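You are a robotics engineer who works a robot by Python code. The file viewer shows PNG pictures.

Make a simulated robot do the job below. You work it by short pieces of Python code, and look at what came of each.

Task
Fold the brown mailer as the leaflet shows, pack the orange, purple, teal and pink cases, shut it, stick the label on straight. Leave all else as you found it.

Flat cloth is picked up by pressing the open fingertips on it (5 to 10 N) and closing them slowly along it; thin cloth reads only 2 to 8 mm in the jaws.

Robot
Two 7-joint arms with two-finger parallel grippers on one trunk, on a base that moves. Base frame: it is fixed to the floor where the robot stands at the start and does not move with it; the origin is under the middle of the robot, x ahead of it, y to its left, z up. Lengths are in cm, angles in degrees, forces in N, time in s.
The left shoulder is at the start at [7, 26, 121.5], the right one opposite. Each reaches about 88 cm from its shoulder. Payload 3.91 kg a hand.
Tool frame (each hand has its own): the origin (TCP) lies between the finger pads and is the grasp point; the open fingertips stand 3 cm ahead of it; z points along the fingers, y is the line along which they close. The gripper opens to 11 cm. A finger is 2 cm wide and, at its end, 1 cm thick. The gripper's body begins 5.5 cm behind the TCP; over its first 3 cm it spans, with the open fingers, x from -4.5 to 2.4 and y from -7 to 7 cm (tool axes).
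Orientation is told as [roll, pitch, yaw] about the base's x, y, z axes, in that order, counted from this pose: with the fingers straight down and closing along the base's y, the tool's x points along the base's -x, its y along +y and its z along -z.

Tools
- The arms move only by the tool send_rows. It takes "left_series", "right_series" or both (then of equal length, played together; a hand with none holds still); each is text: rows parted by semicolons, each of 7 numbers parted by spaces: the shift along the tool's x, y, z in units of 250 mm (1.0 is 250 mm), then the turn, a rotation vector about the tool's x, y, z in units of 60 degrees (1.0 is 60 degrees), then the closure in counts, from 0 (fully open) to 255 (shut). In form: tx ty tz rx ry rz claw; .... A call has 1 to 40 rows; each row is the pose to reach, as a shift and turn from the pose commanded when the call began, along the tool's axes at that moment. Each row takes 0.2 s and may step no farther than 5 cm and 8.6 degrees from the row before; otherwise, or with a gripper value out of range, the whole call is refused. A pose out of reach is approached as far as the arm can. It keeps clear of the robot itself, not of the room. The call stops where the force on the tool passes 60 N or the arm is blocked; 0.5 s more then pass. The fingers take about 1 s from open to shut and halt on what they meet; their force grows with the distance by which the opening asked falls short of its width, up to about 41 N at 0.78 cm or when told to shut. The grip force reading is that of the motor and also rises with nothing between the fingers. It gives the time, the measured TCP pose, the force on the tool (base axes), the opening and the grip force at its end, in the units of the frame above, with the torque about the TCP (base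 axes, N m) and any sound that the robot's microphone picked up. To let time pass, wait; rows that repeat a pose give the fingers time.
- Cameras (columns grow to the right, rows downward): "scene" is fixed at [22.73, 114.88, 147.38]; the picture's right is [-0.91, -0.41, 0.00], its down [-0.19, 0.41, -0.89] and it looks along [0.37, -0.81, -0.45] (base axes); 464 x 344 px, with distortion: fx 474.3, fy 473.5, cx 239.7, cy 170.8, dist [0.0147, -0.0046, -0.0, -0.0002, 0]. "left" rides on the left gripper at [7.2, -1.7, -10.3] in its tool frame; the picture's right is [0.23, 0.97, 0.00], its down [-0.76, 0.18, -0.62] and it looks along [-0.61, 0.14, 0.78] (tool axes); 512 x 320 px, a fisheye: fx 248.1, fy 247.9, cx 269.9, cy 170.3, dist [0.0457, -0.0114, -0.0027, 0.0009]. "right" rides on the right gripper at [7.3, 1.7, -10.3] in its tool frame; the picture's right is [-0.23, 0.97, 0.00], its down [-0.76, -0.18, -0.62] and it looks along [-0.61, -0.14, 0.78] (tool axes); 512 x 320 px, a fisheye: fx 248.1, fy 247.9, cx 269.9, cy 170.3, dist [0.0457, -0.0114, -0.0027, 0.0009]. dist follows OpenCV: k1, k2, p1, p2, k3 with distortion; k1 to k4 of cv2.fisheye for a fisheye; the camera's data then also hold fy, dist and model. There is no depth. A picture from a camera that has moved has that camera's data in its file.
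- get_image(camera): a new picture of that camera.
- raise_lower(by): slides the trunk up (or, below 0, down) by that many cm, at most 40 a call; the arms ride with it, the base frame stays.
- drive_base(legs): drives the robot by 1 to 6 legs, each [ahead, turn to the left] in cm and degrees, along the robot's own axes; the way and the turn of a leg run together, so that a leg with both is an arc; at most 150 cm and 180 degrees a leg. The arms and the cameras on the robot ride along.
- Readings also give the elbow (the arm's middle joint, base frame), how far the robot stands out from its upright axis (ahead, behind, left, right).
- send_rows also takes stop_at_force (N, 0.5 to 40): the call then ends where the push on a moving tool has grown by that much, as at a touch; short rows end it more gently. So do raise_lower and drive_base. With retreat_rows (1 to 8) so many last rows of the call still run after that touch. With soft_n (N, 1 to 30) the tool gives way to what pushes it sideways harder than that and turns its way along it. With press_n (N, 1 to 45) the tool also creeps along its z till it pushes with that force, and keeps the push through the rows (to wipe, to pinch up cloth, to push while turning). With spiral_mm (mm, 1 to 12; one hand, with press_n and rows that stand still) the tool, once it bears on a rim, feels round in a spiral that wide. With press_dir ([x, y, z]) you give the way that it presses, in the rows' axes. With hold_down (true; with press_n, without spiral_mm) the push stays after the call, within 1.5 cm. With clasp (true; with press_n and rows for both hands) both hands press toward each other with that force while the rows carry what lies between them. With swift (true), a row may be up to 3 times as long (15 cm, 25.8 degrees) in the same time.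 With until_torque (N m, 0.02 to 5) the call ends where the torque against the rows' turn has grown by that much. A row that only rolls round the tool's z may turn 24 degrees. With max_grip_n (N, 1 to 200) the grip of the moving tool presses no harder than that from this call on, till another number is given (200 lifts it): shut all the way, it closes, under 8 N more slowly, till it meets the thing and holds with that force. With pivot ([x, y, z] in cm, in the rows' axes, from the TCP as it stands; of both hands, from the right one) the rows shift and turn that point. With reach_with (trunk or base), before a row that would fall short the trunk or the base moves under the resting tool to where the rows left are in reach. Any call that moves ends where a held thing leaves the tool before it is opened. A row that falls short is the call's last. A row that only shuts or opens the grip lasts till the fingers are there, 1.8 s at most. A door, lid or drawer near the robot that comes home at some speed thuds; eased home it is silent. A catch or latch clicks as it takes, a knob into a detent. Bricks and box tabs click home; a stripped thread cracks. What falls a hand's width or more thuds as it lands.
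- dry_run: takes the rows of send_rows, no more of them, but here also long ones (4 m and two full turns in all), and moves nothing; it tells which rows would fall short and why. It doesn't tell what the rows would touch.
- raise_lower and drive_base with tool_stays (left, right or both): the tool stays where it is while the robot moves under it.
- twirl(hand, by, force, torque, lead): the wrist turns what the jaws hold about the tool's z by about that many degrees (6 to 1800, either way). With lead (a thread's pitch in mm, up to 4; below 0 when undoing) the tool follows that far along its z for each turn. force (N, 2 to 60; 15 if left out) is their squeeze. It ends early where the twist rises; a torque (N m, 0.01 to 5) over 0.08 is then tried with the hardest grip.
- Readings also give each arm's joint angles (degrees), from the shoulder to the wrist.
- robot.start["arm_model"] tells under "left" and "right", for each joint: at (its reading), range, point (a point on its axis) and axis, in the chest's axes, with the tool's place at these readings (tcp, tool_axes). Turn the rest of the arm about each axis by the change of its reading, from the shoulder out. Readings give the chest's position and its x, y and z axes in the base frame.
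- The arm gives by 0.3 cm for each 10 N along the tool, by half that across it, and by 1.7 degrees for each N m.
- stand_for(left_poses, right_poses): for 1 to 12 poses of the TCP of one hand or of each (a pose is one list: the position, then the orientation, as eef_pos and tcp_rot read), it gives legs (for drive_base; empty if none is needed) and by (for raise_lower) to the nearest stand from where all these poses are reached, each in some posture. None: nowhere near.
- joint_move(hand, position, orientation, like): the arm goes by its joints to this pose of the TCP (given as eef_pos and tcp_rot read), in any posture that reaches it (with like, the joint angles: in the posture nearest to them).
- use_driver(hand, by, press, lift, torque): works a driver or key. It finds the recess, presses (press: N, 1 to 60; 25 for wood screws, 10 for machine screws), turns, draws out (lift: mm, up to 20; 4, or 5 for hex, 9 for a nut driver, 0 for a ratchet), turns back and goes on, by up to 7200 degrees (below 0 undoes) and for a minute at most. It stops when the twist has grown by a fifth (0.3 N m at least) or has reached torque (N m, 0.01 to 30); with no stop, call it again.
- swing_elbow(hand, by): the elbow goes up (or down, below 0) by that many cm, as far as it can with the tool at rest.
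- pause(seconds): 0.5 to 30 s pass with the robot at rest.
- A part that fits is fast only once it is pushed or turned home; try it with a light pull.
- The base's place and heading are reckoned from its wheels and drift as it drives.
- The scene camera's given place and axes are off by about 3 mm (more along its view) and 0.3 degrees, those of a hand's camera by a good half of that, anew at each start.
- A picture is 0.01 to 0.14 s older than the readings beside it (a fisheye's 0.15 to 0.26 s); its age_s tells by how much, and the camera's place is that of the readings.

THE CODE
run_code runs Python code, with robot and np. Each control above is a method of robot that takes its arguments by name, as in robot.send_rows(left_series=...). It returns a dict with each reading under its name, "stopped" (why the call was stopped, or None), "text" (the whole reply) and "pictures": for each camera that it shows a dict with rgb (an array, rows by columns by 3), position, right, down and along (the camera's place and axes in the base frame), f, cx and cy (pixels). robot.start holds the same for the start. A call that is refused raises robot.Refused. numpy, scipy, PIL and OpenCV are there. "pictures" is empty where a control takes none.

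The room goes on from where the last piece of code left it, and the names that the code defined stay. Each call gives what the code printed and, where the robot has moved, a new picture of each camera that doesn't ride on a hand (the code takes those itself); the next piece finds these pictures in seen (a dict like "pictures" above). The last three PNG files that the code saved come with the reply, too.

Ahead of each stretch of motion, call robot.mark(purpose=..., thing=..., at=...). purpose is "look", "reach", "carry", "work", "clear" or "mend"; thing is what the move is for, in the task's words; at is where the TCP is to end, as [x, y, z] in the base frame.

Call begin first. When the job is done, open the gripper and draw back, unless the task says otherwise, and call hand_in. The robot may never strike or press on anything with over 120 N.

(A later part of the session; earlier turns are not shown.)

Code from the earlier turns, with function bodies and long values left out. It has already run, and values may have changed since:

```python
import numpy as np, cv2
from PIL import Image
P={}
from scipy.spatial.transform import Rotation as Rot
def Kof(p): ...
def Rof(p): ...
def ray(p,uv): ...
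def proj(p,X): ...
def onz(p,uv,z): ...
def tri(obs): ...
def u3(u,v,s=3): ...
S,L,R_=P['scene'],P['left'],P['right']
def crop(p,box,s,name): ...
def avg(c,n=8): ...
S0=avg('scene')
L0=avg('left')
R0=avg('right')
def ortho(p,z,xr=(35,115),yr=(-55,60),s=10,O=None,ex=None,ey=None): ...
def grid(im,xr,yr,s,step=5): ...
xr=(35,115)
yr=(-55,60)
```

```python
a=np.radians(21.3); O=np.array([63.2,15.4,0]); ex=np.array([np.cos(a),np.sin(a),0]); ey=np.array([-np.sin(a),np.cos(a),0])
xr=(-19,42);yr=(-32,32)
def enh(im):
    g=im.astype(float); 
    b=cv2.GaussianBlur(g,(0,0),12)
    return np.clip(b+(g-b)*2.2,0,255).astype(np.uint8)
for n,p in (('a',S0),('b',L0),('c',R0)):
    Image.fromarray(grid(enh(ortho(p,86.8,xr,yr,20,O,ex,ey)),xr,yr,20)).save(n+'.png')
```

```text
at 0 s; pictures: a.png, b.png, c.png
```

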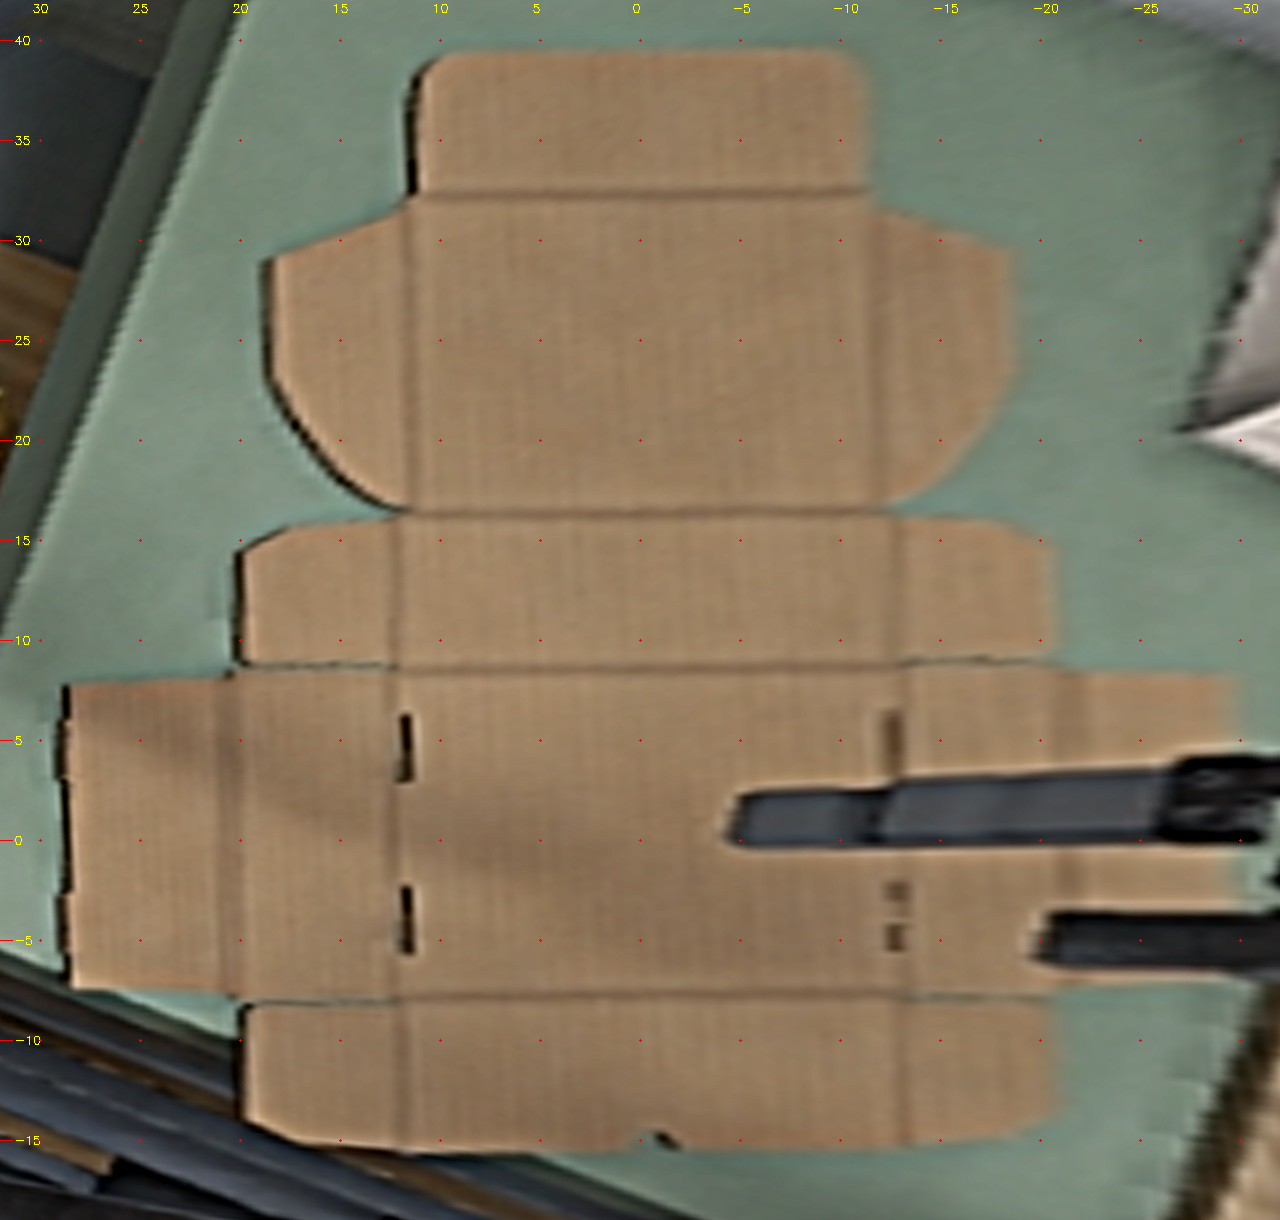

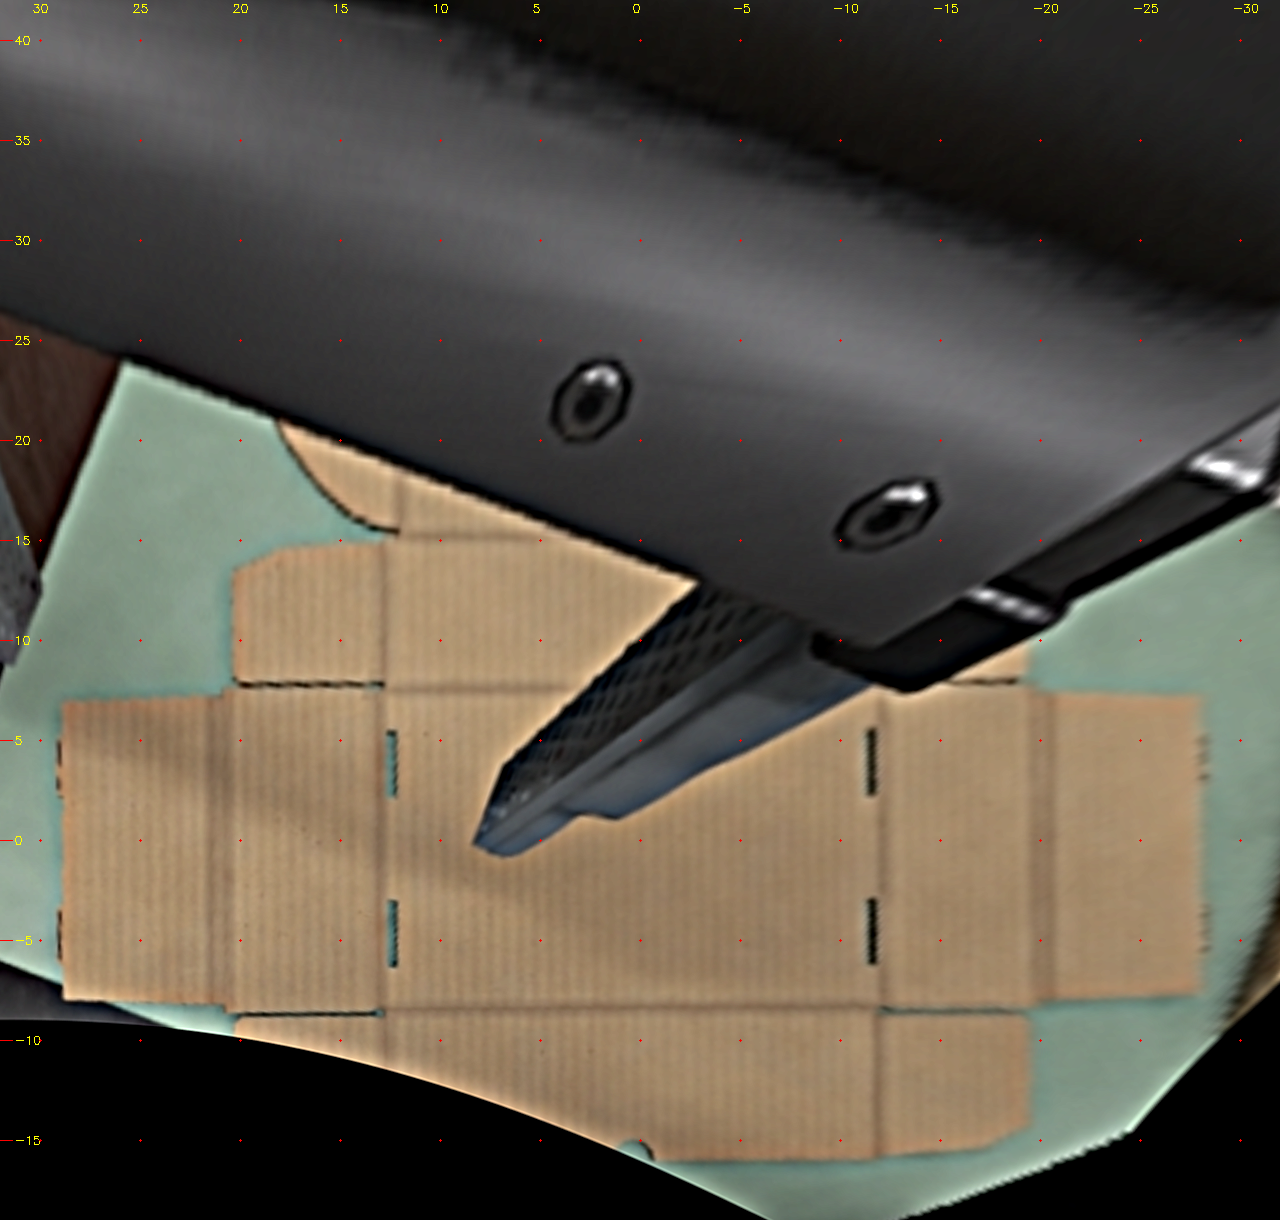

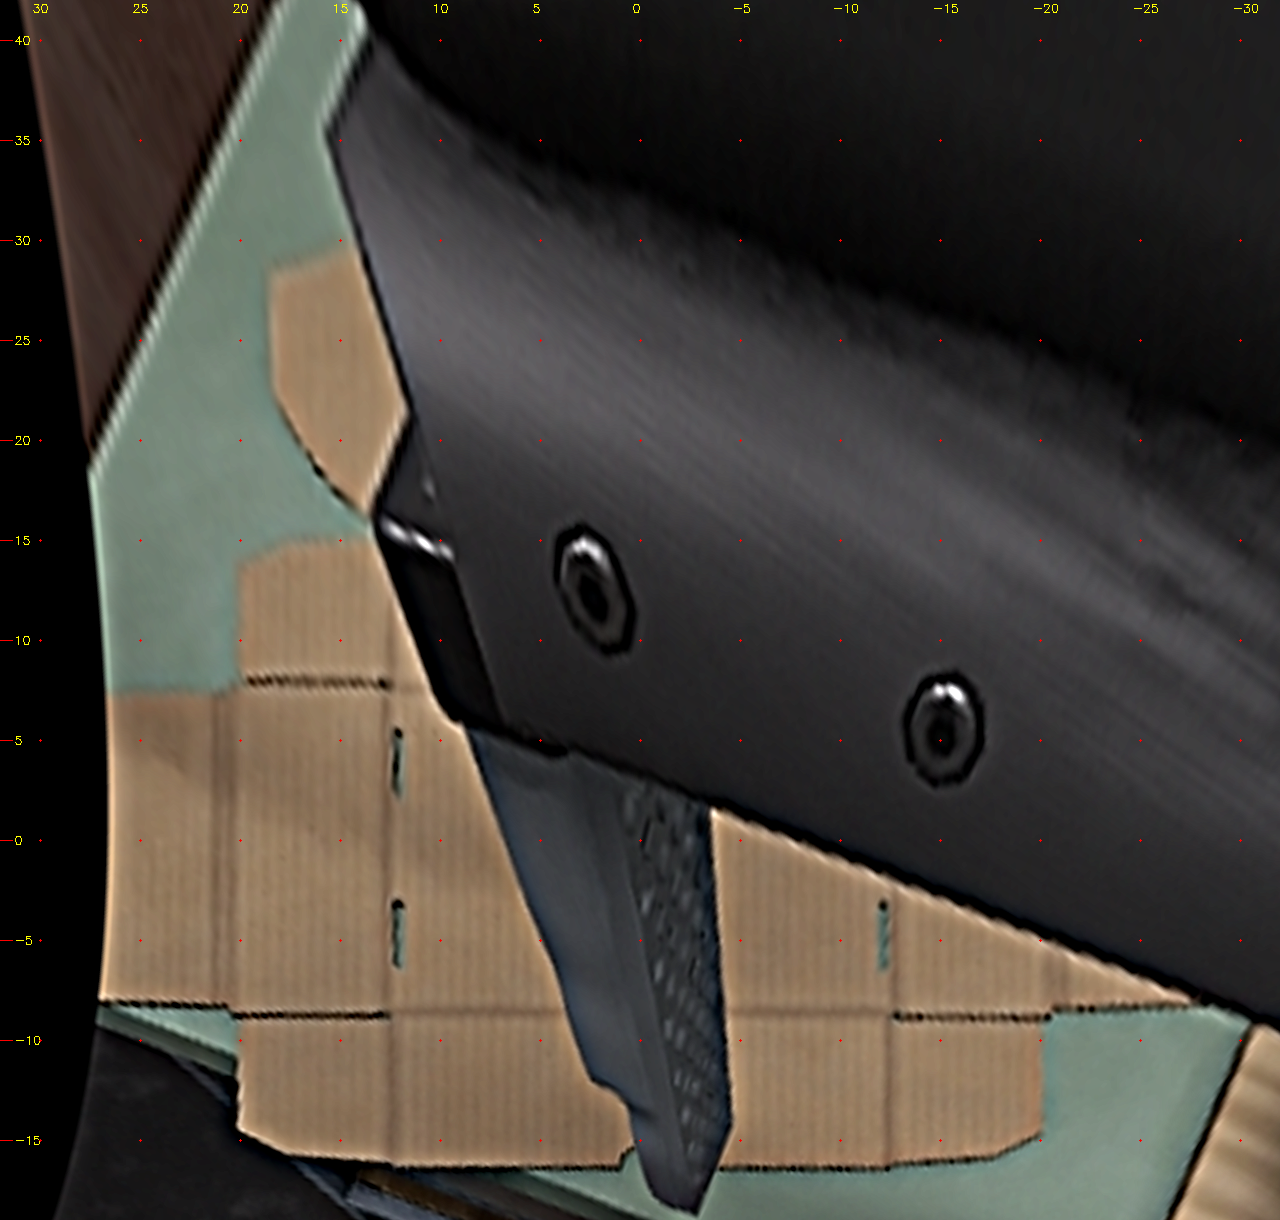

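```python
from scipy.optimize import least_squares
def o2px(p,cr,z=86.8):
    c,r=cr; W=O+(42-r/20)*ex+(32-c/20)*ey+np.array([0,0,z]); return proj(p,W)
obsS={'sLB':(405,748),'sLF':(406,920),'sRB':(893,744),'sRF':(896,916),'BL':(392,671),'FL':(396,999),'BR':(901,664),'FR':(906,991),'fLB':(71,686),'fLF':(73,987),'fRB':(1236,676),'fRF':(1240,978)}
obsL={'sLB':(391.5,763.5),'sLF':(392.5,933.5),'sRB':(871.5,762),'sRF':(872.5,931.5),'BL':(382,689),'FL':(382,1009),'BR':(881,688),'FR':(882,1007),'fLB':(62,702),'fLF':(63,998),'fRB':(1201,696),'fRF':(1200,992)}
obsR={'sLB':(398,763.5),'sLF':(398,934),'sRF':(883,935),'BL':(387,689),'FL':(387,1010),'FR':(893,1013)}
OB=[(S0,{k:o2px(S0,v) for k,v in obsS.items()}),(L0,{k:o2px(L0,v) for k,v in obsL.items()}),(R0,{k:o2px(R0,v) for k,v in obsR.items()})]
def adj(p,d):
    q=dict(p); Rm=Rof(p); Rn=Rot.from_rotvec(np.radians(d[3:6])).as_matrix()@Rm
    q['position']=p['position']+Rm.T@np.array(d[:3]); q['right'],q['down'],q['along']=Rn; return q
def bpts(x):
    cx,cy,cz,yaw,D,W,su,sv,fu,fv=x
    e1=np.array([np.cos(np.radians(yaw)),np.sin(np.radians(yaw)),0]); e2=np.array([-e1[1],e1[0],0]); c=np.array([cx,cy,cz])
    loc={'sLB':(su,sv),'sLF':(-su,sv),'sRB':(su,-sv),'sRF':(-su,-sv),'BL':(D,W),'FL':(-D,W),'BR':(D,-W),'FR':(-D,-W),'fLB':(fu,fv),'fLF':(-fu,fv),'fRB':(fu,-fv),'fRF':(-fu,-fv)}
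    return {k:c+u*e1+v*e2 for k,(u,v) in loc.items()}
sig=np.array([.3,.3,.5,.3,.3,.3]+[.17,.17,.25,.17,.17,.17]*2)
def res(x):
    B=bpts(x[:10]); r=[]
    for i,(p,ob) in enumerate(OB):
        q=adj(p,x[10+6*i:16+6*i])
        for k,uv in ob.items(): r+=list((proj(q,B[k])-uv)/0.35)
    return np.r_[r,x[10:]/sig]
x0=np.r_[63.2,15.4,86.8,21.3,8,12.5,4.25,12,7.4,28.5,np.zeros(18)]
so=least_squares(res,x0); cov=np.linalg.inv(so.jac.T@so.jac)
np.set_printoptions(precision=2,suppress=True,linewidth=160)
print(so.x[:10],np.sqrt(np.diag(cov))[:10]); print(so.x[10:].reshape(3,6)); print(np.sqrt(np.mean(so.fun[:-18]**2))*.35)
DC={'scene':so.x[10:16].copy(),'left':so.x[16:22].copy(),'right':so.x[22:28].copy()}
# leaflet
src=np.float32([[140+7.2,30+31.3],[140+71.5,30+6.8],[140+108.5,30+79],[140+54.5,30+119.5]])-0.5
H=cv2.getPerspectiveTransform(src,np.float32([[0,0],[1200,0],[1200,950],[0,950]]))
Image.fromarray(cv2.warpPerspective(S0['rgb'],H,(1200,950),flags=cv2.INTER_LANCZOS4)).save('a.png')
A=np.hstack([L0['rgb'][85:185,110:200],L0['rgb'][120:220,335:425]]);B=np.hstack([R0['rgb'][125:225,115:205],R0['rgb'][85:185,345:435]])
g=(255*(np.vstack([A,B])/255.)**0.6).astype(np.uint8)
crop(g,(0,0,180,200),6,'b.png')
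for z in (0,20,30,40): print(z,onz(S0,[u3(1190,1025),u3(1290,1002),u3(1385,1018)],z))
```

```text
[62.91 15.32 86.56 21.49  8.12 12.69  4.3  12.17  7.5  28.86] [0.19 0.14 0.21 0.12 0.04 0.06 0.03 0.06 0.04 0.13]
[[ 0.08  0.2  -0.04  0.14 -0.29 -0.15]
 [-0.04  0.09 -0.12  0.    0.08 -0.01]
 [ 0.02 -0.03  0.06  0.06 -0.01  0.15]]
0.1867785138360692
0 [[ 23.62 -39.34   0.  ]
 [ 11.8  -49.29   0.  ]
 [ -0.08 -51.62   0.  ]]
20 [[ 23.5  -18.42  20.  ]
 [ 13.28 -27.01  20.  ]
 [  3.02 -29.02  20.  ]]
30 [[ 23.44  -7.95  30.  ]
 [ 14.03 -15.87  30.  ]
 [  4.57 -17.73  30.  ]]
40 [[23.38  2.51 40.  ]
 [14.77 -4.73 40.  ]
 [ 6.11 -6.43 40.  ]]
at 0 s; pictures: a.png, b.png
```

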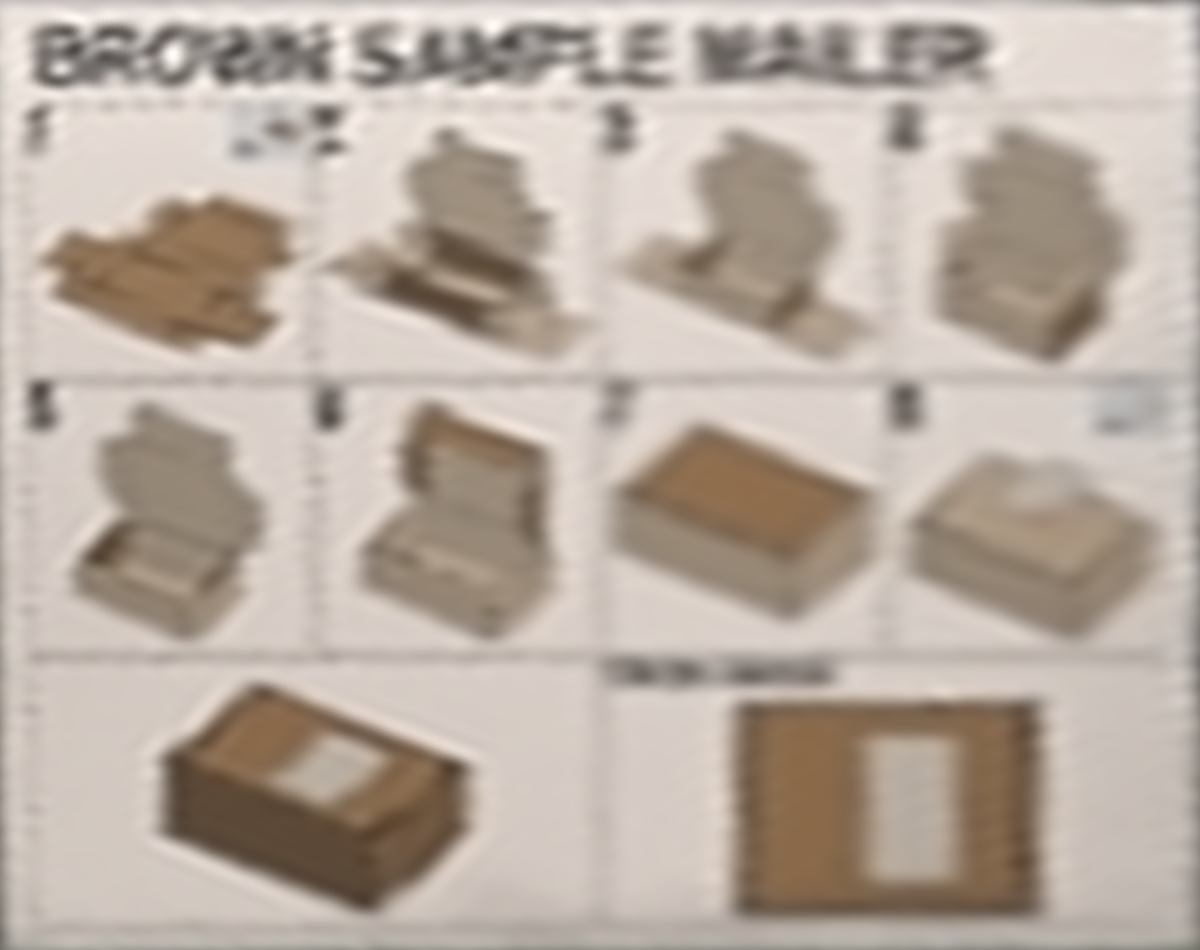

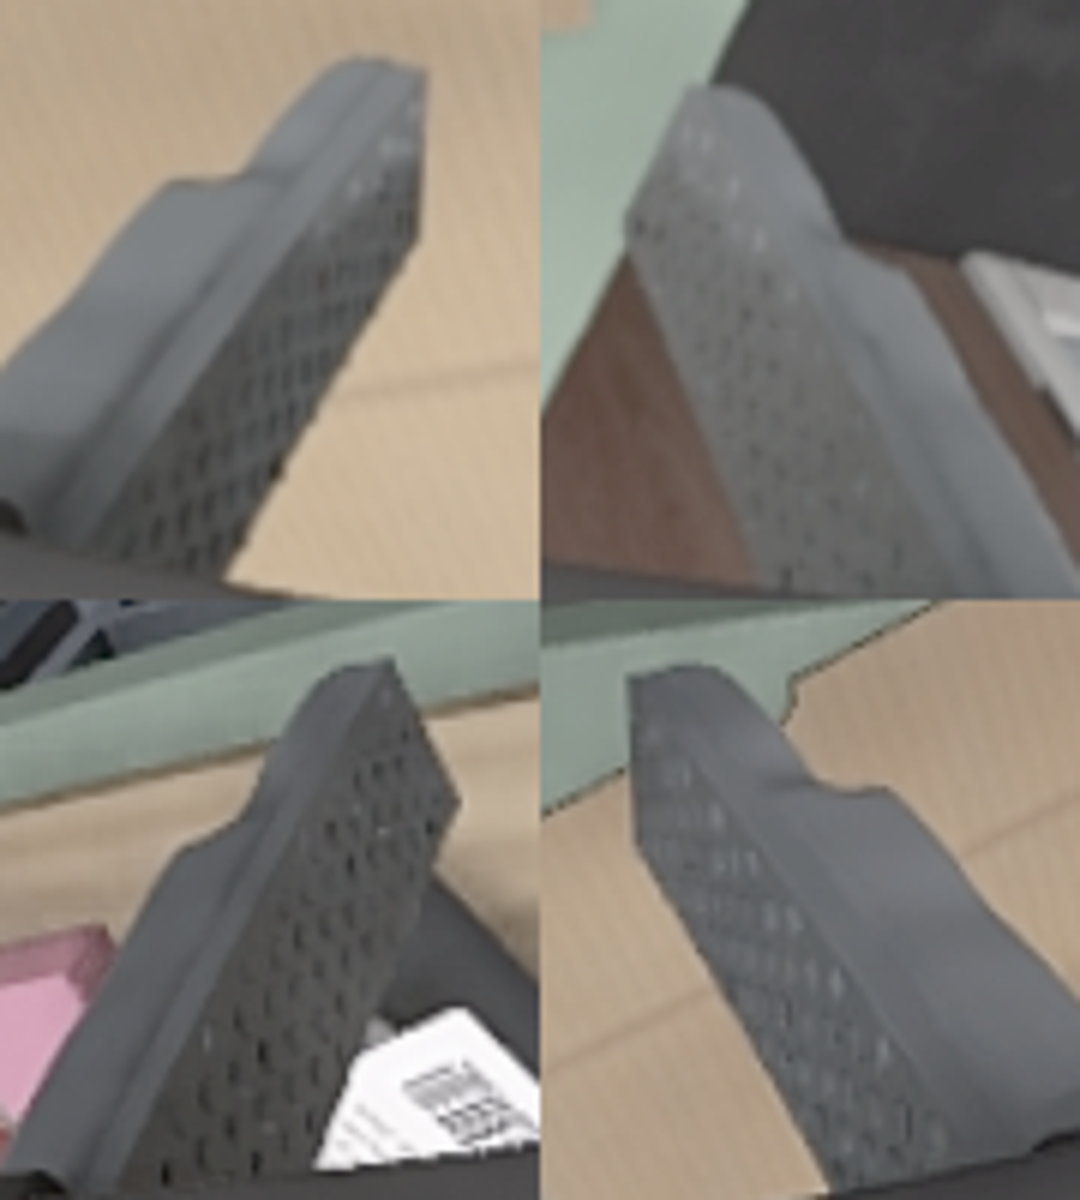

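```python
import time
R00=np.diag([-1.,1,-1])
def rpy2R(r): return Rot.from_euler('xyz',r,degrees=True).as_matrix()@R00
def R2rpy(R): return Rot.from_matrix(R@R00).as_euler('xyz',degrees=True)
def rotv(ax,deg): ax=np.array(ax,float); return Rot.from_rotvec(ax/np.linalg.norm(ax)*np.radians(deg)).as_matrix()
AM=robot.start['arm_model']
def fk(h,q,chest=None):
    m=AM[h]; Rm=np.eye(3); t=np.zeros(3); pts=[]; axs=[]
    for i in range(7):
        p=np.array(m['point'][i]); a=np.array(m['axis'][i]); pts.append(Rm@p+t); axs.append(Rm@a)
        Ri=rotv(a,q[i]-m['at'][i]); t=t+Rm@(p-Ri@p); Rm=Rm@Ri
    P_=Rm@np.array(m['tcp'])+t; RR=Rm@np.array(m['tool_axes']).T
    pts=np.array(pts); axs=np.array(axs)
    if chest is not None:
        c,C=chest; P_=C@P_+c; RR=C@RR; pts=pts@C.T+c; axs=axs@C.T
    return P_,RR,pts,axs
def ik(h,pos,R,q0,chest,it=60):
    q=np.array(q0,float); rg=np.array(AM[h]['range']); mid=rg.mean(1); hw=(rg[:,1]-rg[:,0])/2
    for k in range(it):
        P_,RR,pts,axs=fk(h,q,chest)
        e=np.r_[pos-P_,Rot.from_matrix(R@RR.T).as_rotvec()*20]
        if np.linalg.norm(e)<0.02 and k>3: break
        J=np.vstack([np.cross(axs,P_-pts).T,axs.T*20])
        s=(q-mid)/hw; w=1/(1+30*np.maximum(np.abs(s)-0.8,0)**2*25); Wm=np.diag(w)
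        Jp=Wm@J.T@np.linalg.inv(J@Wm@J.T+1.0*np.eye(6))
        g=-np.sign(s)*np.maximum(np.abs(s)-0.8,0)*0.3
        dq=Jp@e+(np.eye(7)-Jp@J)@g
        dq=np.degrees(dq); dq*=min(1,10/max(1e-6,np.abs(dq).max()))
        q=np.clip(q+dq,rg[:,0],rg[:,1])
    P_,RR,pts,axs=fk(h,q,chest)
    return q,np.linalg.norm(pos-P_),np.degrees(np.linalg.norm(Rot.from_matrix(R@RR.T).as_rotvec()))
ST=dict(robot.start)
def meas(h): return np.array(ST[h+'_eef_pos'],float),rpy2R(ST[h+'_tcp_rot'])
def chest(): return np.array(ST['chest position'],float),np.array(ST['chest axes'],float).T
CMD={h:[*meas(h),0.] for h in ('left','right')}
def sync(h): CMD[h][0],CMD[h][1]=meas(h)
def w2c(w): return float(np.clip(255*(1-w/11.),0,255))
def rows(h,poses):
    p0,R0_,_=CMD[h]; out=[]
    for p,R,c in poses:
        t=R0_.T@(np.array(p)-p0)/25; r=np.degrees(Rot.from_matrix(R0_.T@R).as_rotvec())/60
        out.append(' '.join('%.5f'%x for x in (*t,*r))+' %.1f'%c)
    return '; '.join(out)
def show(r=None,hs=('left','right')):
    r=r or ST
    print('t',r.get('t'),'stopped:',r.get('stopped'))
    for h in hs:
        print(h,'pos',r[h+'_eef_pos'],'rot',r[h+'_tcp_rot'],'F',r[h+'_ft_force'],'T',r[h+'_torque'],'w',r[h+'_gripper_width'],'g',r[h+'_gripper_force'],'q',r[h+'_joint angles'])
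LOG=[]
def send(left=None,right=None,quiet=False,resync=(),**kw):
    a={}
    if left is not None: a['left_series']=rows('left',left)
    if right is not None: a['right_series']=rows('right',right)
    r=robot.send_rows(**a,**kw); ST.update(r); LOG.append(r['text'])
    for h,ps in (('left',left),('right',right)):
        if ps is None: continue
        CMD[h]=[np.array(ps[-1][0],float),ps[-1][1],ps[-1][2]]
        if r['stopped'] or h in resync: sync(h)
    if not quiet: show(r,[h for h,ps in (('left',left),('right',right)) if ps is not None])
    return r
def dry(left=None,right=None):
    a={}
    if left is not None: a['left_series']=rows('left',left)
    if right is not None: a['right_series']=rows('right',right)
    r=robot.dry_run(**a); print(r['text']); return r
from scipy.spatial.transform import Slerp
from scipy.ndimage import gaussian_filter1d
def path(wps,v=3.5,w=7.0,n=None,blend=1.5,ease=True):
    """wps: list of (pos,R,claw) incl. start; rounded corners; returns the rows without the start"""
    Pp=np.array([x[0] for x in wps],float); Q=Rot.from_matrix([x[1] for x in wps]); C=np.array([x[2] for x in wps],float)
    d=[max(np.linalg.norm(Pp[i+1]-Pp[i])/v,np.degrees((Q[i].inv()*Q[i+1]).magnitude())/w,1e-3) for i in range(len(wps)-1)]
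    s=np.r_[0,np.cumsum(d)]; N=600; ss=np.linspace(0,s[-1],N)
    X=np.c_[[np.interp(ss,s,Pp[:,k]) for k in range(3)]].T; cc=np.interp(ss,s,C); qq=Slerp(s,Q)(np.clip(ss,0,s[-1])).as_quat()
    for i in range(1,N):
        if qq[i]@qq[i-1]<0: qq[i]*=-1
    if blend>0 and len(wps)>2:
        sg=min(blend/v/s[-1]*N,N/8)
        def sm(A):
            B=np.r_[2*A[0]-A[:0:-1],A,2*A[-1]-A[-2::-1]]; return gaussian_filter1d(B,sg,axis=0)[N-1:2*N-1]
        X=sm(X); qq=sm(qq)
    if n is None: n=max(1,int(np.ceil(s[-1]+(1.5 if ease and s[-1]>1.5 else 0))))
    sp=np.ones(n)
    if ease and n>=4: sp[0]=.55; sp[-1]=.35; sp[-2]=.75
    tt=np.cumsum(sp)/sp.sum()*(N-1)
    out=[]
    for t in tt:
        i=min(int(t),N-2); f=t-i
        out.append((X[i]*(1-f)+X[i+1]*f,Rot.from_quat(qq[i]*(1-f)+qq[i+1]*f).as_matrix(),cc[i]*(1-f)+cc[i+1]*f))
    return out
def cur(h): return tuple(CMD[h])
def both(wl,wr,**k):
    n=max(len(path(wl,**k)),len(path(wr,**k))); return path(wl,n=n,**k),path(wr,n=n,**k)
def pic(c,n=3):
    return adj(avg(c,n),DC[c])
# ---- box model: frame at centre of floor's top face; u back, v left
BX=dict(c=np.array([62.91,15.32,86.56]),yaw=21.49)
D2,W2,HH=8.1,12.68,7.8
def BR(b=None): b=b or BX; return rotv([0,0,1],b['yaw'])
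def B2W(p,b=None): b=b or BX; return b['c']+np.array(p,float)@BR(b).T
def W2B(p,b=None): b=b or BX; return (np.array(p,float)-b['c'])@BR(b)
ANG=dict(F=0,B=0,lid=0,tuck=0,wL=0,wR=0,eFL=0,eFR=0,eBL=0,eBR=0,oL=0,sL=0,iL=0,oR=0,sR=0,iR=0)
def panels(A=None,b=None):
    A={**ANG,**(A or {})}; out={}
    def T(p,ax,a):
        M=np.eye(4); R=rotv(ax,a); M[:3,:3]=R; p=np.array(p,float); M[:3,3]=p-R@p; return M
    def put(n,M,poly): q=np.array([[u,v,0,1] for u,v in poly])@M.T; out[n]=B2W(q[:,:3],b)
    put('base',np.eye(4),[(-D2,-W2),(D2,-W2),(D2,W2),(-D2,W2)])
    we=12.42; wl=11.9; ul=D2+HH; ut=ul+15.95
    MF=T([-D2,0,0],[0,1,0],A['F']); MB=T([D2,0,0],[0,-1,0],A['B'])
    put('F',MF,[(-D2,-we),(-D2,we),(-ul,we),(-ul,-we)]); put('B',MB,[(D2,-we),(D2,we),(ul,we),(ul,-we)])
    ML=MB@T([ul,0,0],[0,-1,0],A['lid']); put('lid',ML,[(ul,-wl),(ul,wl),(ut,wl),(ut,-wl)])
    MT=ML@T([ut,0,0],[0,-1,0],A['tuck']); put('tuck',MT,[(ut,-11.45),(ut,11.45),(ut+5.8,11.3),(ut+7.15,10),(ut+7.15,-10),(ut+5.8,-11.3)])
    for s,n in ((1,'L'),(-1,'R')):
        for e,M,m in ((-1,MF,'F'),(1,MB,'B')):
            put('e'+m+n,M@T([0,s*we,0],[s,0,0],A['e'+m+n]),[(e*u,s*v) for u,v in [(8.4,we),(8.4,20.1),(14.1,20.1),(15.3,17.8),(15.7,we)]])
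        put('w'+n,ML@T([0,s*wl,0],[s,0,0],A['w'+n]),[(u,s*v) for u,v in [(ul+.2,wl),(ul+.7,13.7),(ul+2.2,15.7),(ul+4.4,17.6),(ul+6.6,18.7),(ul+12.8,18.7),(ut-.8,wl)]])
        MO=T([0,s*W2,0],[s,0,0],A['o'+n]); v1=W2+HH; v2=v1+.9; v3=28.86
        put('o'+n,MO,[(-D2,s*W2),(D2,s*W2),(D2,s*v1),(-D2,s*v1)])
        MS=MO@T([0,s*v1,0],[s,0,0],A['s'+n]); put('s'+n,MS,[(-7.85,s*v1),(7.85,s*v1),(7.85,s*v2),(-7.85,s*v2)])
        MI=MS@T([0,s*v2,0],[s,0,0],A['i'+n]); put('i'+n,MI,[(-7.8,s*v2),(7.8,s*v2),(7.5,s*v3),(-7.5,s*v3)])
    return out
def handboxes(h,w):
    sy=-1 if h=='left' else 1
    return [((-1,w/2,0),(1,w/2+1,3)),((-1,-w/2-1,0),(1,-w/2,3)),((-1,w/2,-5.5),(1,w/2+1.5,0)),((-1,-w/2-1.5,-5.5),(1,-w/2,0)),
            ((-4.5,-7,-8.5),(2.4,7,-5.5)),((-4.5,-4.3,-14.5),(4,4.3,-8.5)),((6,sy*1.9-1.8,-13),(10,sy*1.9+1.8,-9.2)),((3,sy*1.9-1.5,-14),(8,sy*1.9+1.5,-11.5)),((-4.3,-5.5,-23.3),(4.3,5.5,-14.5))]
def boxedges(lo,hi):
    c=np.array([[x,y,z] for x in (lo[0],hi[0]) for y in (lo[1],hi[1]) for z in (lo[2],hi[2])],float)
    return [(c[i],c[j]) for i in range(8) for j in range(i+1,8) if bin(i^j).count('1')==1]
def drawseg(im,p,a,b,s,col,off=(0,0)):
    uv=(proj(p,np.linspace(a,b,12))-off+.5)*s-.5
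    for i in range(11):
        if uv[i:i+2].min()>-900: cv2.line(im,tuple((uv[i]*16).astype(int).tolist()),tuple((uv[i+1]*16).astype(int).tolist()),col,1,cv2.LINE_AA,4)
def view(p,name,box=None,s=3,pan=None,hands=(),segs=(),gam=1.0):
    box=box or (0,0,p['rgb'].shape[1],p['rgb'].shape[0])
    im=Image.fromarray((255*(p['rgb']/255.)**gam).astype(np.uint8)).crop(box); im=np.array(im.resize((im.width*s,im.height*s),Image.BICUBIC)); off=np.array(box[:2])
    for n,q in (pan or {}).items():
        for i in range(len(q)): drawseg(im,p,q[i],q[(i+1)%len(q)],s,(0,255,255),off)
    for h in hands:
        P_,RR=meas(h)
        for lo,hi in handboxes(h,ST[h+'_gripper_width']):
            for a,b in boxedges(lo,hi): drawseg(im,p,P_+RR@a,P_+RR@b,s,(255,255,0),off)
    for a,b in segs: drawseg(im,p,np.array(a,float),np.array(b,float),s,(255,0,0),off)
    if name: Image.fromarray(im).save(name)
    return im
S1=adj(S0,DC['scene']); L1=adj(L0,DC['left']); R1=adj(R0,DC['right'])
view(S1,'a.png',(80,30,360,280),4,panels(),['left'])
view(L1,'b.png',None,3,panels(),['left'])
print(fk('left',ST['left_joint angles'],chest())[:1],fk('right',ST['right_joint angles'],chest())[:1])
print('table corners',onz(L1,u3(1211,124),86.3),onz(S1,u3(812,876),86.3),onz(S1,u3(1104,378),86.3),onz(R1,u3(248,470),86.3))
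```

```text
(array([ 53.79,  33.34, 105.79]),) (array([ 38.24,  -5.78, 110.24]),)
table corners [46.1 48.5 86.3] [45.99 48.7  86.3 ] [ 45.58 -46.2   86.3 ] [ 45.59 -46.63  86.3 ]
at 0 s; pictures: a.png, b.png
```

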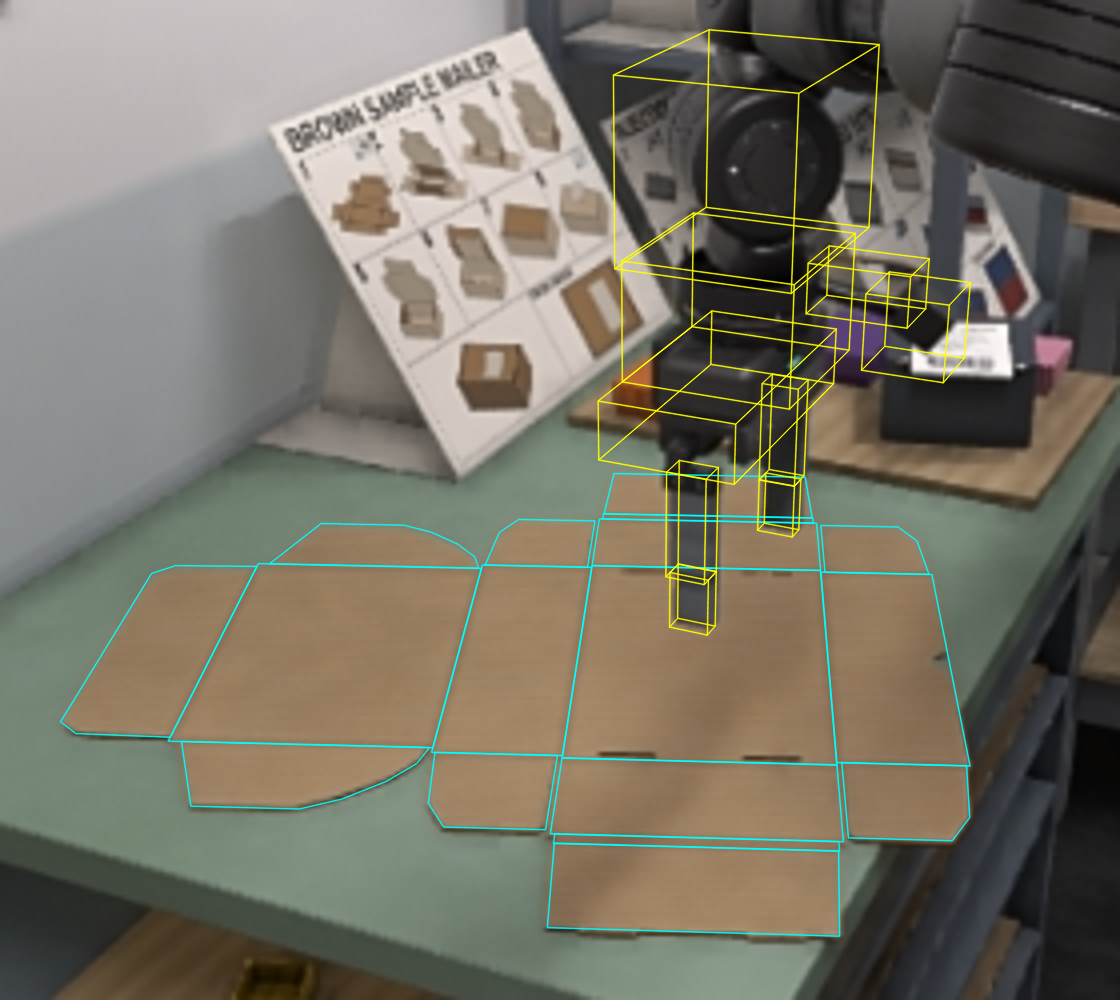

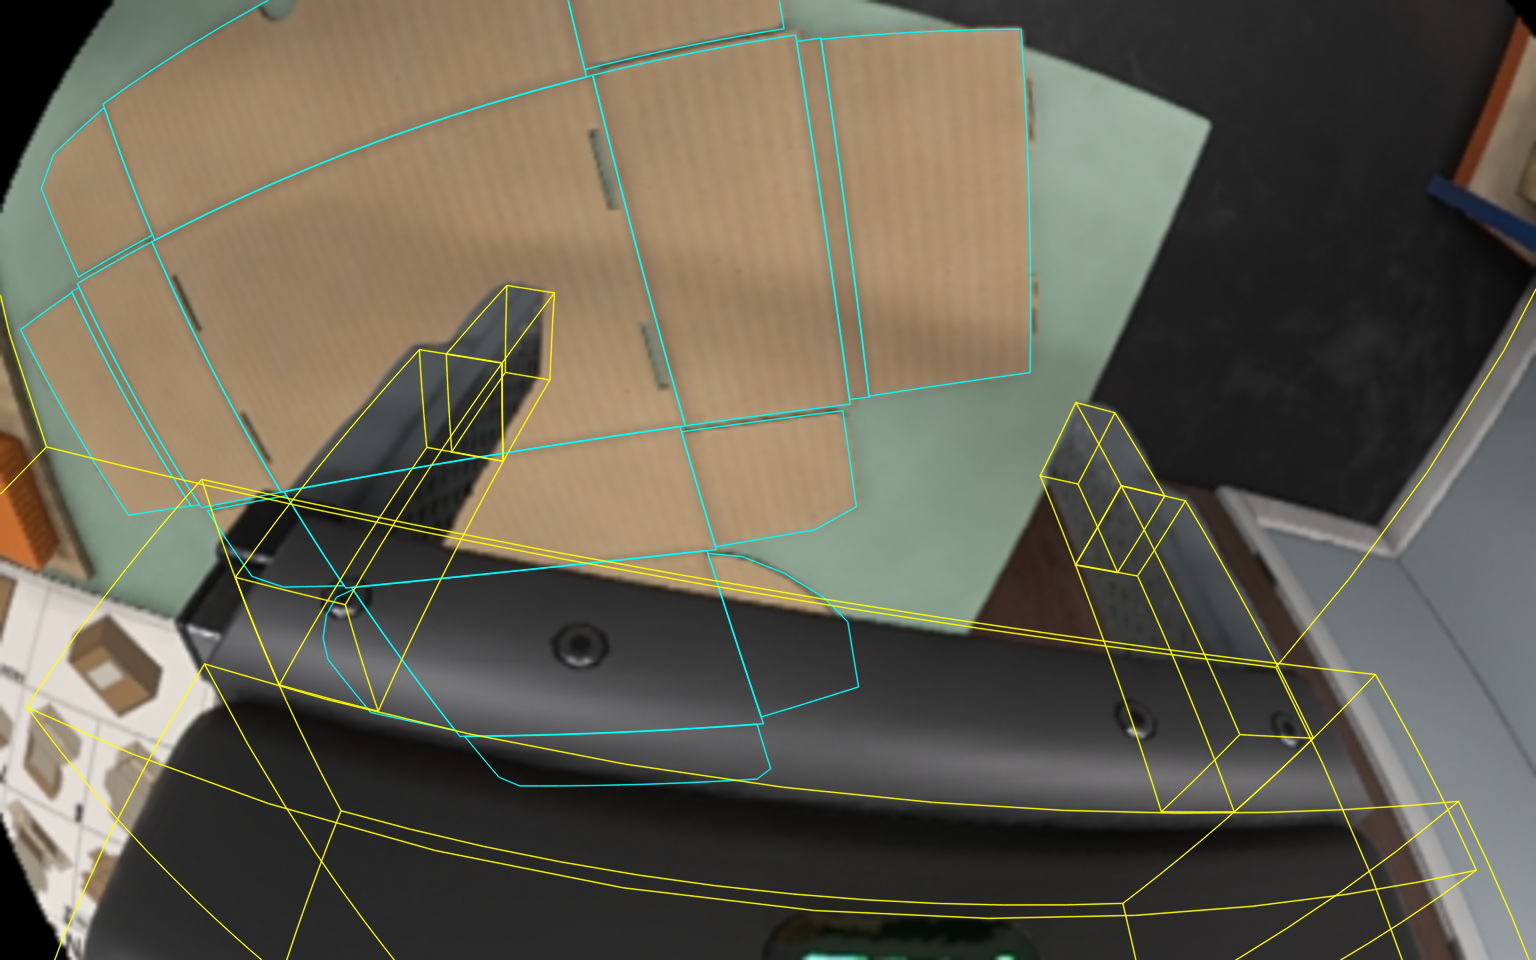

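```python
def HO(yaw=0,fwd=0,side=0,b=None):
    """hand in box frame: yaw about its own axis, then fingers lean to +u by fwd and to +v by side"""
    return BR(b)@rotv([1,0,0],side)@rotv([0,1,0],-fwd)@rotv([0,0,1],yaw)@R00
def tip(pb,R,off=(0,0,3),b=None): return B2W(pb,b)-R@np.array(off,float)
def standchest(d,t,dz=0):
    a=np.radians(t); x=d*np.sin(a)/a; y=d*(1-np.cos(a))/a
    return np.array([x,y,121.56+dz]),rotv([0,0,1],t)
tests={'left':[('front0',tip((-15.5,11.5,-2),HO(0,40)),HO(0,40)),('front100',tip((-8,11.5,6),HO(0,25)),HO(0,25)),('earB',tip((12,14.5,0),HO(0,0,4)),HO(0,0,4)),('earBup',tip((13,12.4,4),HO(0,-10)),HO(0,-10)),('flap',tip((0,23.2,0),HO(0)),HO(0)),('flapup',tip((0,8,14),HO(0)),HO(0)),('hold',tip((0,6,0),HO(0)),HO(0))],
 'right':[('hold',tip((0,-6,0),HO()),HO()),('earB',tip((12,-14.5,0),HO()),HO()),('flap',tip((0,-23.2,0),HO()),HO()),('flapup',tip((0,-8,14),HO()),HO()),('orange',np.array([82,-22,91.]),rpy2R([0,0,0])),('pink',np.array([55,-40,91.]),rpy2R([0,0,0]))]}
for d,t in ((8,14),(12,16),(12,21)):
    ch=standchest(d,t); print(d,t,ch[0])
    for h in tests:
        q=ST[h+'_joint angles']
        for n,p,R in tests[h]:
            q,e1,e2=ik(h,p,R,q,ch,120); print('  ',h,n,np.round(q),round(e1,2),round(e2,1),'elbow',fk(h,q,ch)[2][3].round())
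```

```text
8 14 [  7.92   0.97 121.56]
   left front0 [  66.   16. -125.  135.   39. -115.   93.] 0.08 0.5 elbow [ 39.  44. 105.]
   left front100 [  26.    2.  -35.  129.   -0. -115.   42.] 4.47 15.1 elbow [27. 32. 89.]
   left earB [  50.   -6.  -10.   61.   -0. -113.   19.] 0.06 0.1 elbow [ 39.  31. 100.]
   left earBup [  75.  -14.  -10.   14.   51. -103.  -28.] 0.01 0.0 elbow [ 46.  27. 115.]
   left flap [ 85.   5.  83.   2.  84.  -5. -72.] 17.72 17.4 elbow [ 43.  43. 119.]
   left flapup [102. -14.  88.   2.  84.  -5. -59.] 18.16 20.5 elbow [ 45.  31. 129.]
   left hold [ 85. -18.  84.   2.  84.  -4. -56.] 10.04 9.7 elbow [ 46.  28. 119.]
   right hold [ 111.  -11. -147.   81.  -26.   29. -172.] 4.24 7.7 elbow [ 53.  -6. 132.]
   right earB [ 102.  -10. -147.   46.  -13.   57. -172.] 16.7 24.9 elbow [ 55.  -6. 127.]
   right flap [ 114.    6. -147.   87.  -24.   29. -172.] 11.87 21.8 elbow [ 56. -16. 135.]
   right flapup [ 128.   -8. -147.   87.  -24.   41. -172.] 3.73 5.8 elbow [ 49.  -9. 143.]
   right orange [ 111.   19. -147.   64.  -23.   48. -172.] 19.03 27.1 elbow [ 57. -24. 132.]
   right pink [ 123.   75. -140.  122.  -72.   -6. -172.] 0.99 41.3 elbow [ 40. -55. 126.]
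12 16 [ 11.84   1.66 121.56]
   left front0 [  68.   11. -131.  138.   36. -115.  103.] 1.07 4.0 elbow [ 43.  43. 106.]
   left front100 [  75.   17. -113.  136.   78. -115.   49.] 4.64 16.8 elbow [ 43.  46. 111.]
   left earB [  45.   -7.  -12.   72.    0. -115.   19.] 1.12 3.3 elbow [40. 31. 97.]
   left earBup [  56.  -11.   -4.   56.    1. -115.   17.] 2.57 7.3 elbow [ 45.  30. 103.]
   left flap [  26.   -2.   -4.  110.   -0. -115.   11.] 6.61 21.3 elbow [31. 32. 89.]
   left flapup [  47.  -16.  -17.  105.    2. -115.   28.] 12.26 39.0 elbow [42. 26. 99.]
   left hold [  31.  -13.  -22.   95.    1. -115.   30.] 4.37 13.8 elbow [35. 25. 92.]
   right hold [ 113.   -7. -147.   93.  -29.   20. -172.] 0.99 4.2 elbow [ 58.  -6. 134.]
   right earB [ 108.   -5. -147.   65.  -20.   43. -172.] 13.13 19.0 elbow [ 59.  -6. 131.]
   right flap [ 115.   12. -147.   98.  -29.   18. -172.] 7.44 20.8 elbow [ 61. -18. 135.]
   right flapup [ 131.   -3. -147.   98.  -26.   34. -172.] 0.51 3.6 elbow [ 53.  -9. 145.]
   right orange [ 115.   26. -147.   78.  -32.   35. -172.] 14.22 26.1 elbow [ 61. -27. 134.]
   right pink [ 119.   87. -130.  131.  -82.   -9. -172.] 1.08 39.2 elbow [ 41. -56. 122.]
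12 21 [ 11.73   2.17 121.56]
   left front0 [  65.    9. -126.  135.   36. -115.   95.] 0.54 2.2 elbow [ 39.  44. 104.]
   left front100 [  26.   -1.  -44.  130.   -0. -115.   44.] 4.74 16.0 elbow [27. 33. 89.]
   left earB [  48.  -12.  -17.   63.    3. -114.   18.] 0.07 0.1 elbow [40. 32. 99.]
   left earBup [  74.  -21.  -14.   14.   57. -105.  -33.] 0.03 0.0 elbow [ 46.  28. 115.]
   left flap [ 86.  -2.  83.   2.  84.  -5. -70.] 18.74 18.5 elbow [ 44.  44. 119.]
   left flapup [102. -21.  93.   2.  84.  -2. -57.] 18.95 22.2 elbow [ 46.  32. 129.]
   left hold [ 84. -23.  86.   2.  84.  -1. -54.] 12.06 14.7 elbow [ 47.  31. 118.]
   right hold [ 113.    1. -147.   99.  -32.   16. -172.] 0.22 4.2 elbow [ 61.  -6. 134.]
   right earB [ 110.    2. -147.   73.  -23.   37. -172.] 12.01 18.8 elbow [ 62.  -6. 132.]
   right flap [ 116.   22. -147.  103.  -35.   13. -172.] 5.74 22.6 elbow [ 63. -19. 135.]
   right flapup [ 132.    4. -147.  104.  -32.   30. -172.] 0.13 4.5 elbow [ 56. -10. 145.]
   right orange [ 117.   36. -147.   82.  -37.   31. -172.] 12.9 29.0 elbow [ 62. -28. 134.]
   right pink [  18.  101.  -40.  132.  -69.   -9. -172.] 1.08 42.0 elbow [ 42. -54. 127.]
at 0 s; pictures: none, as the robot has not moved
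```

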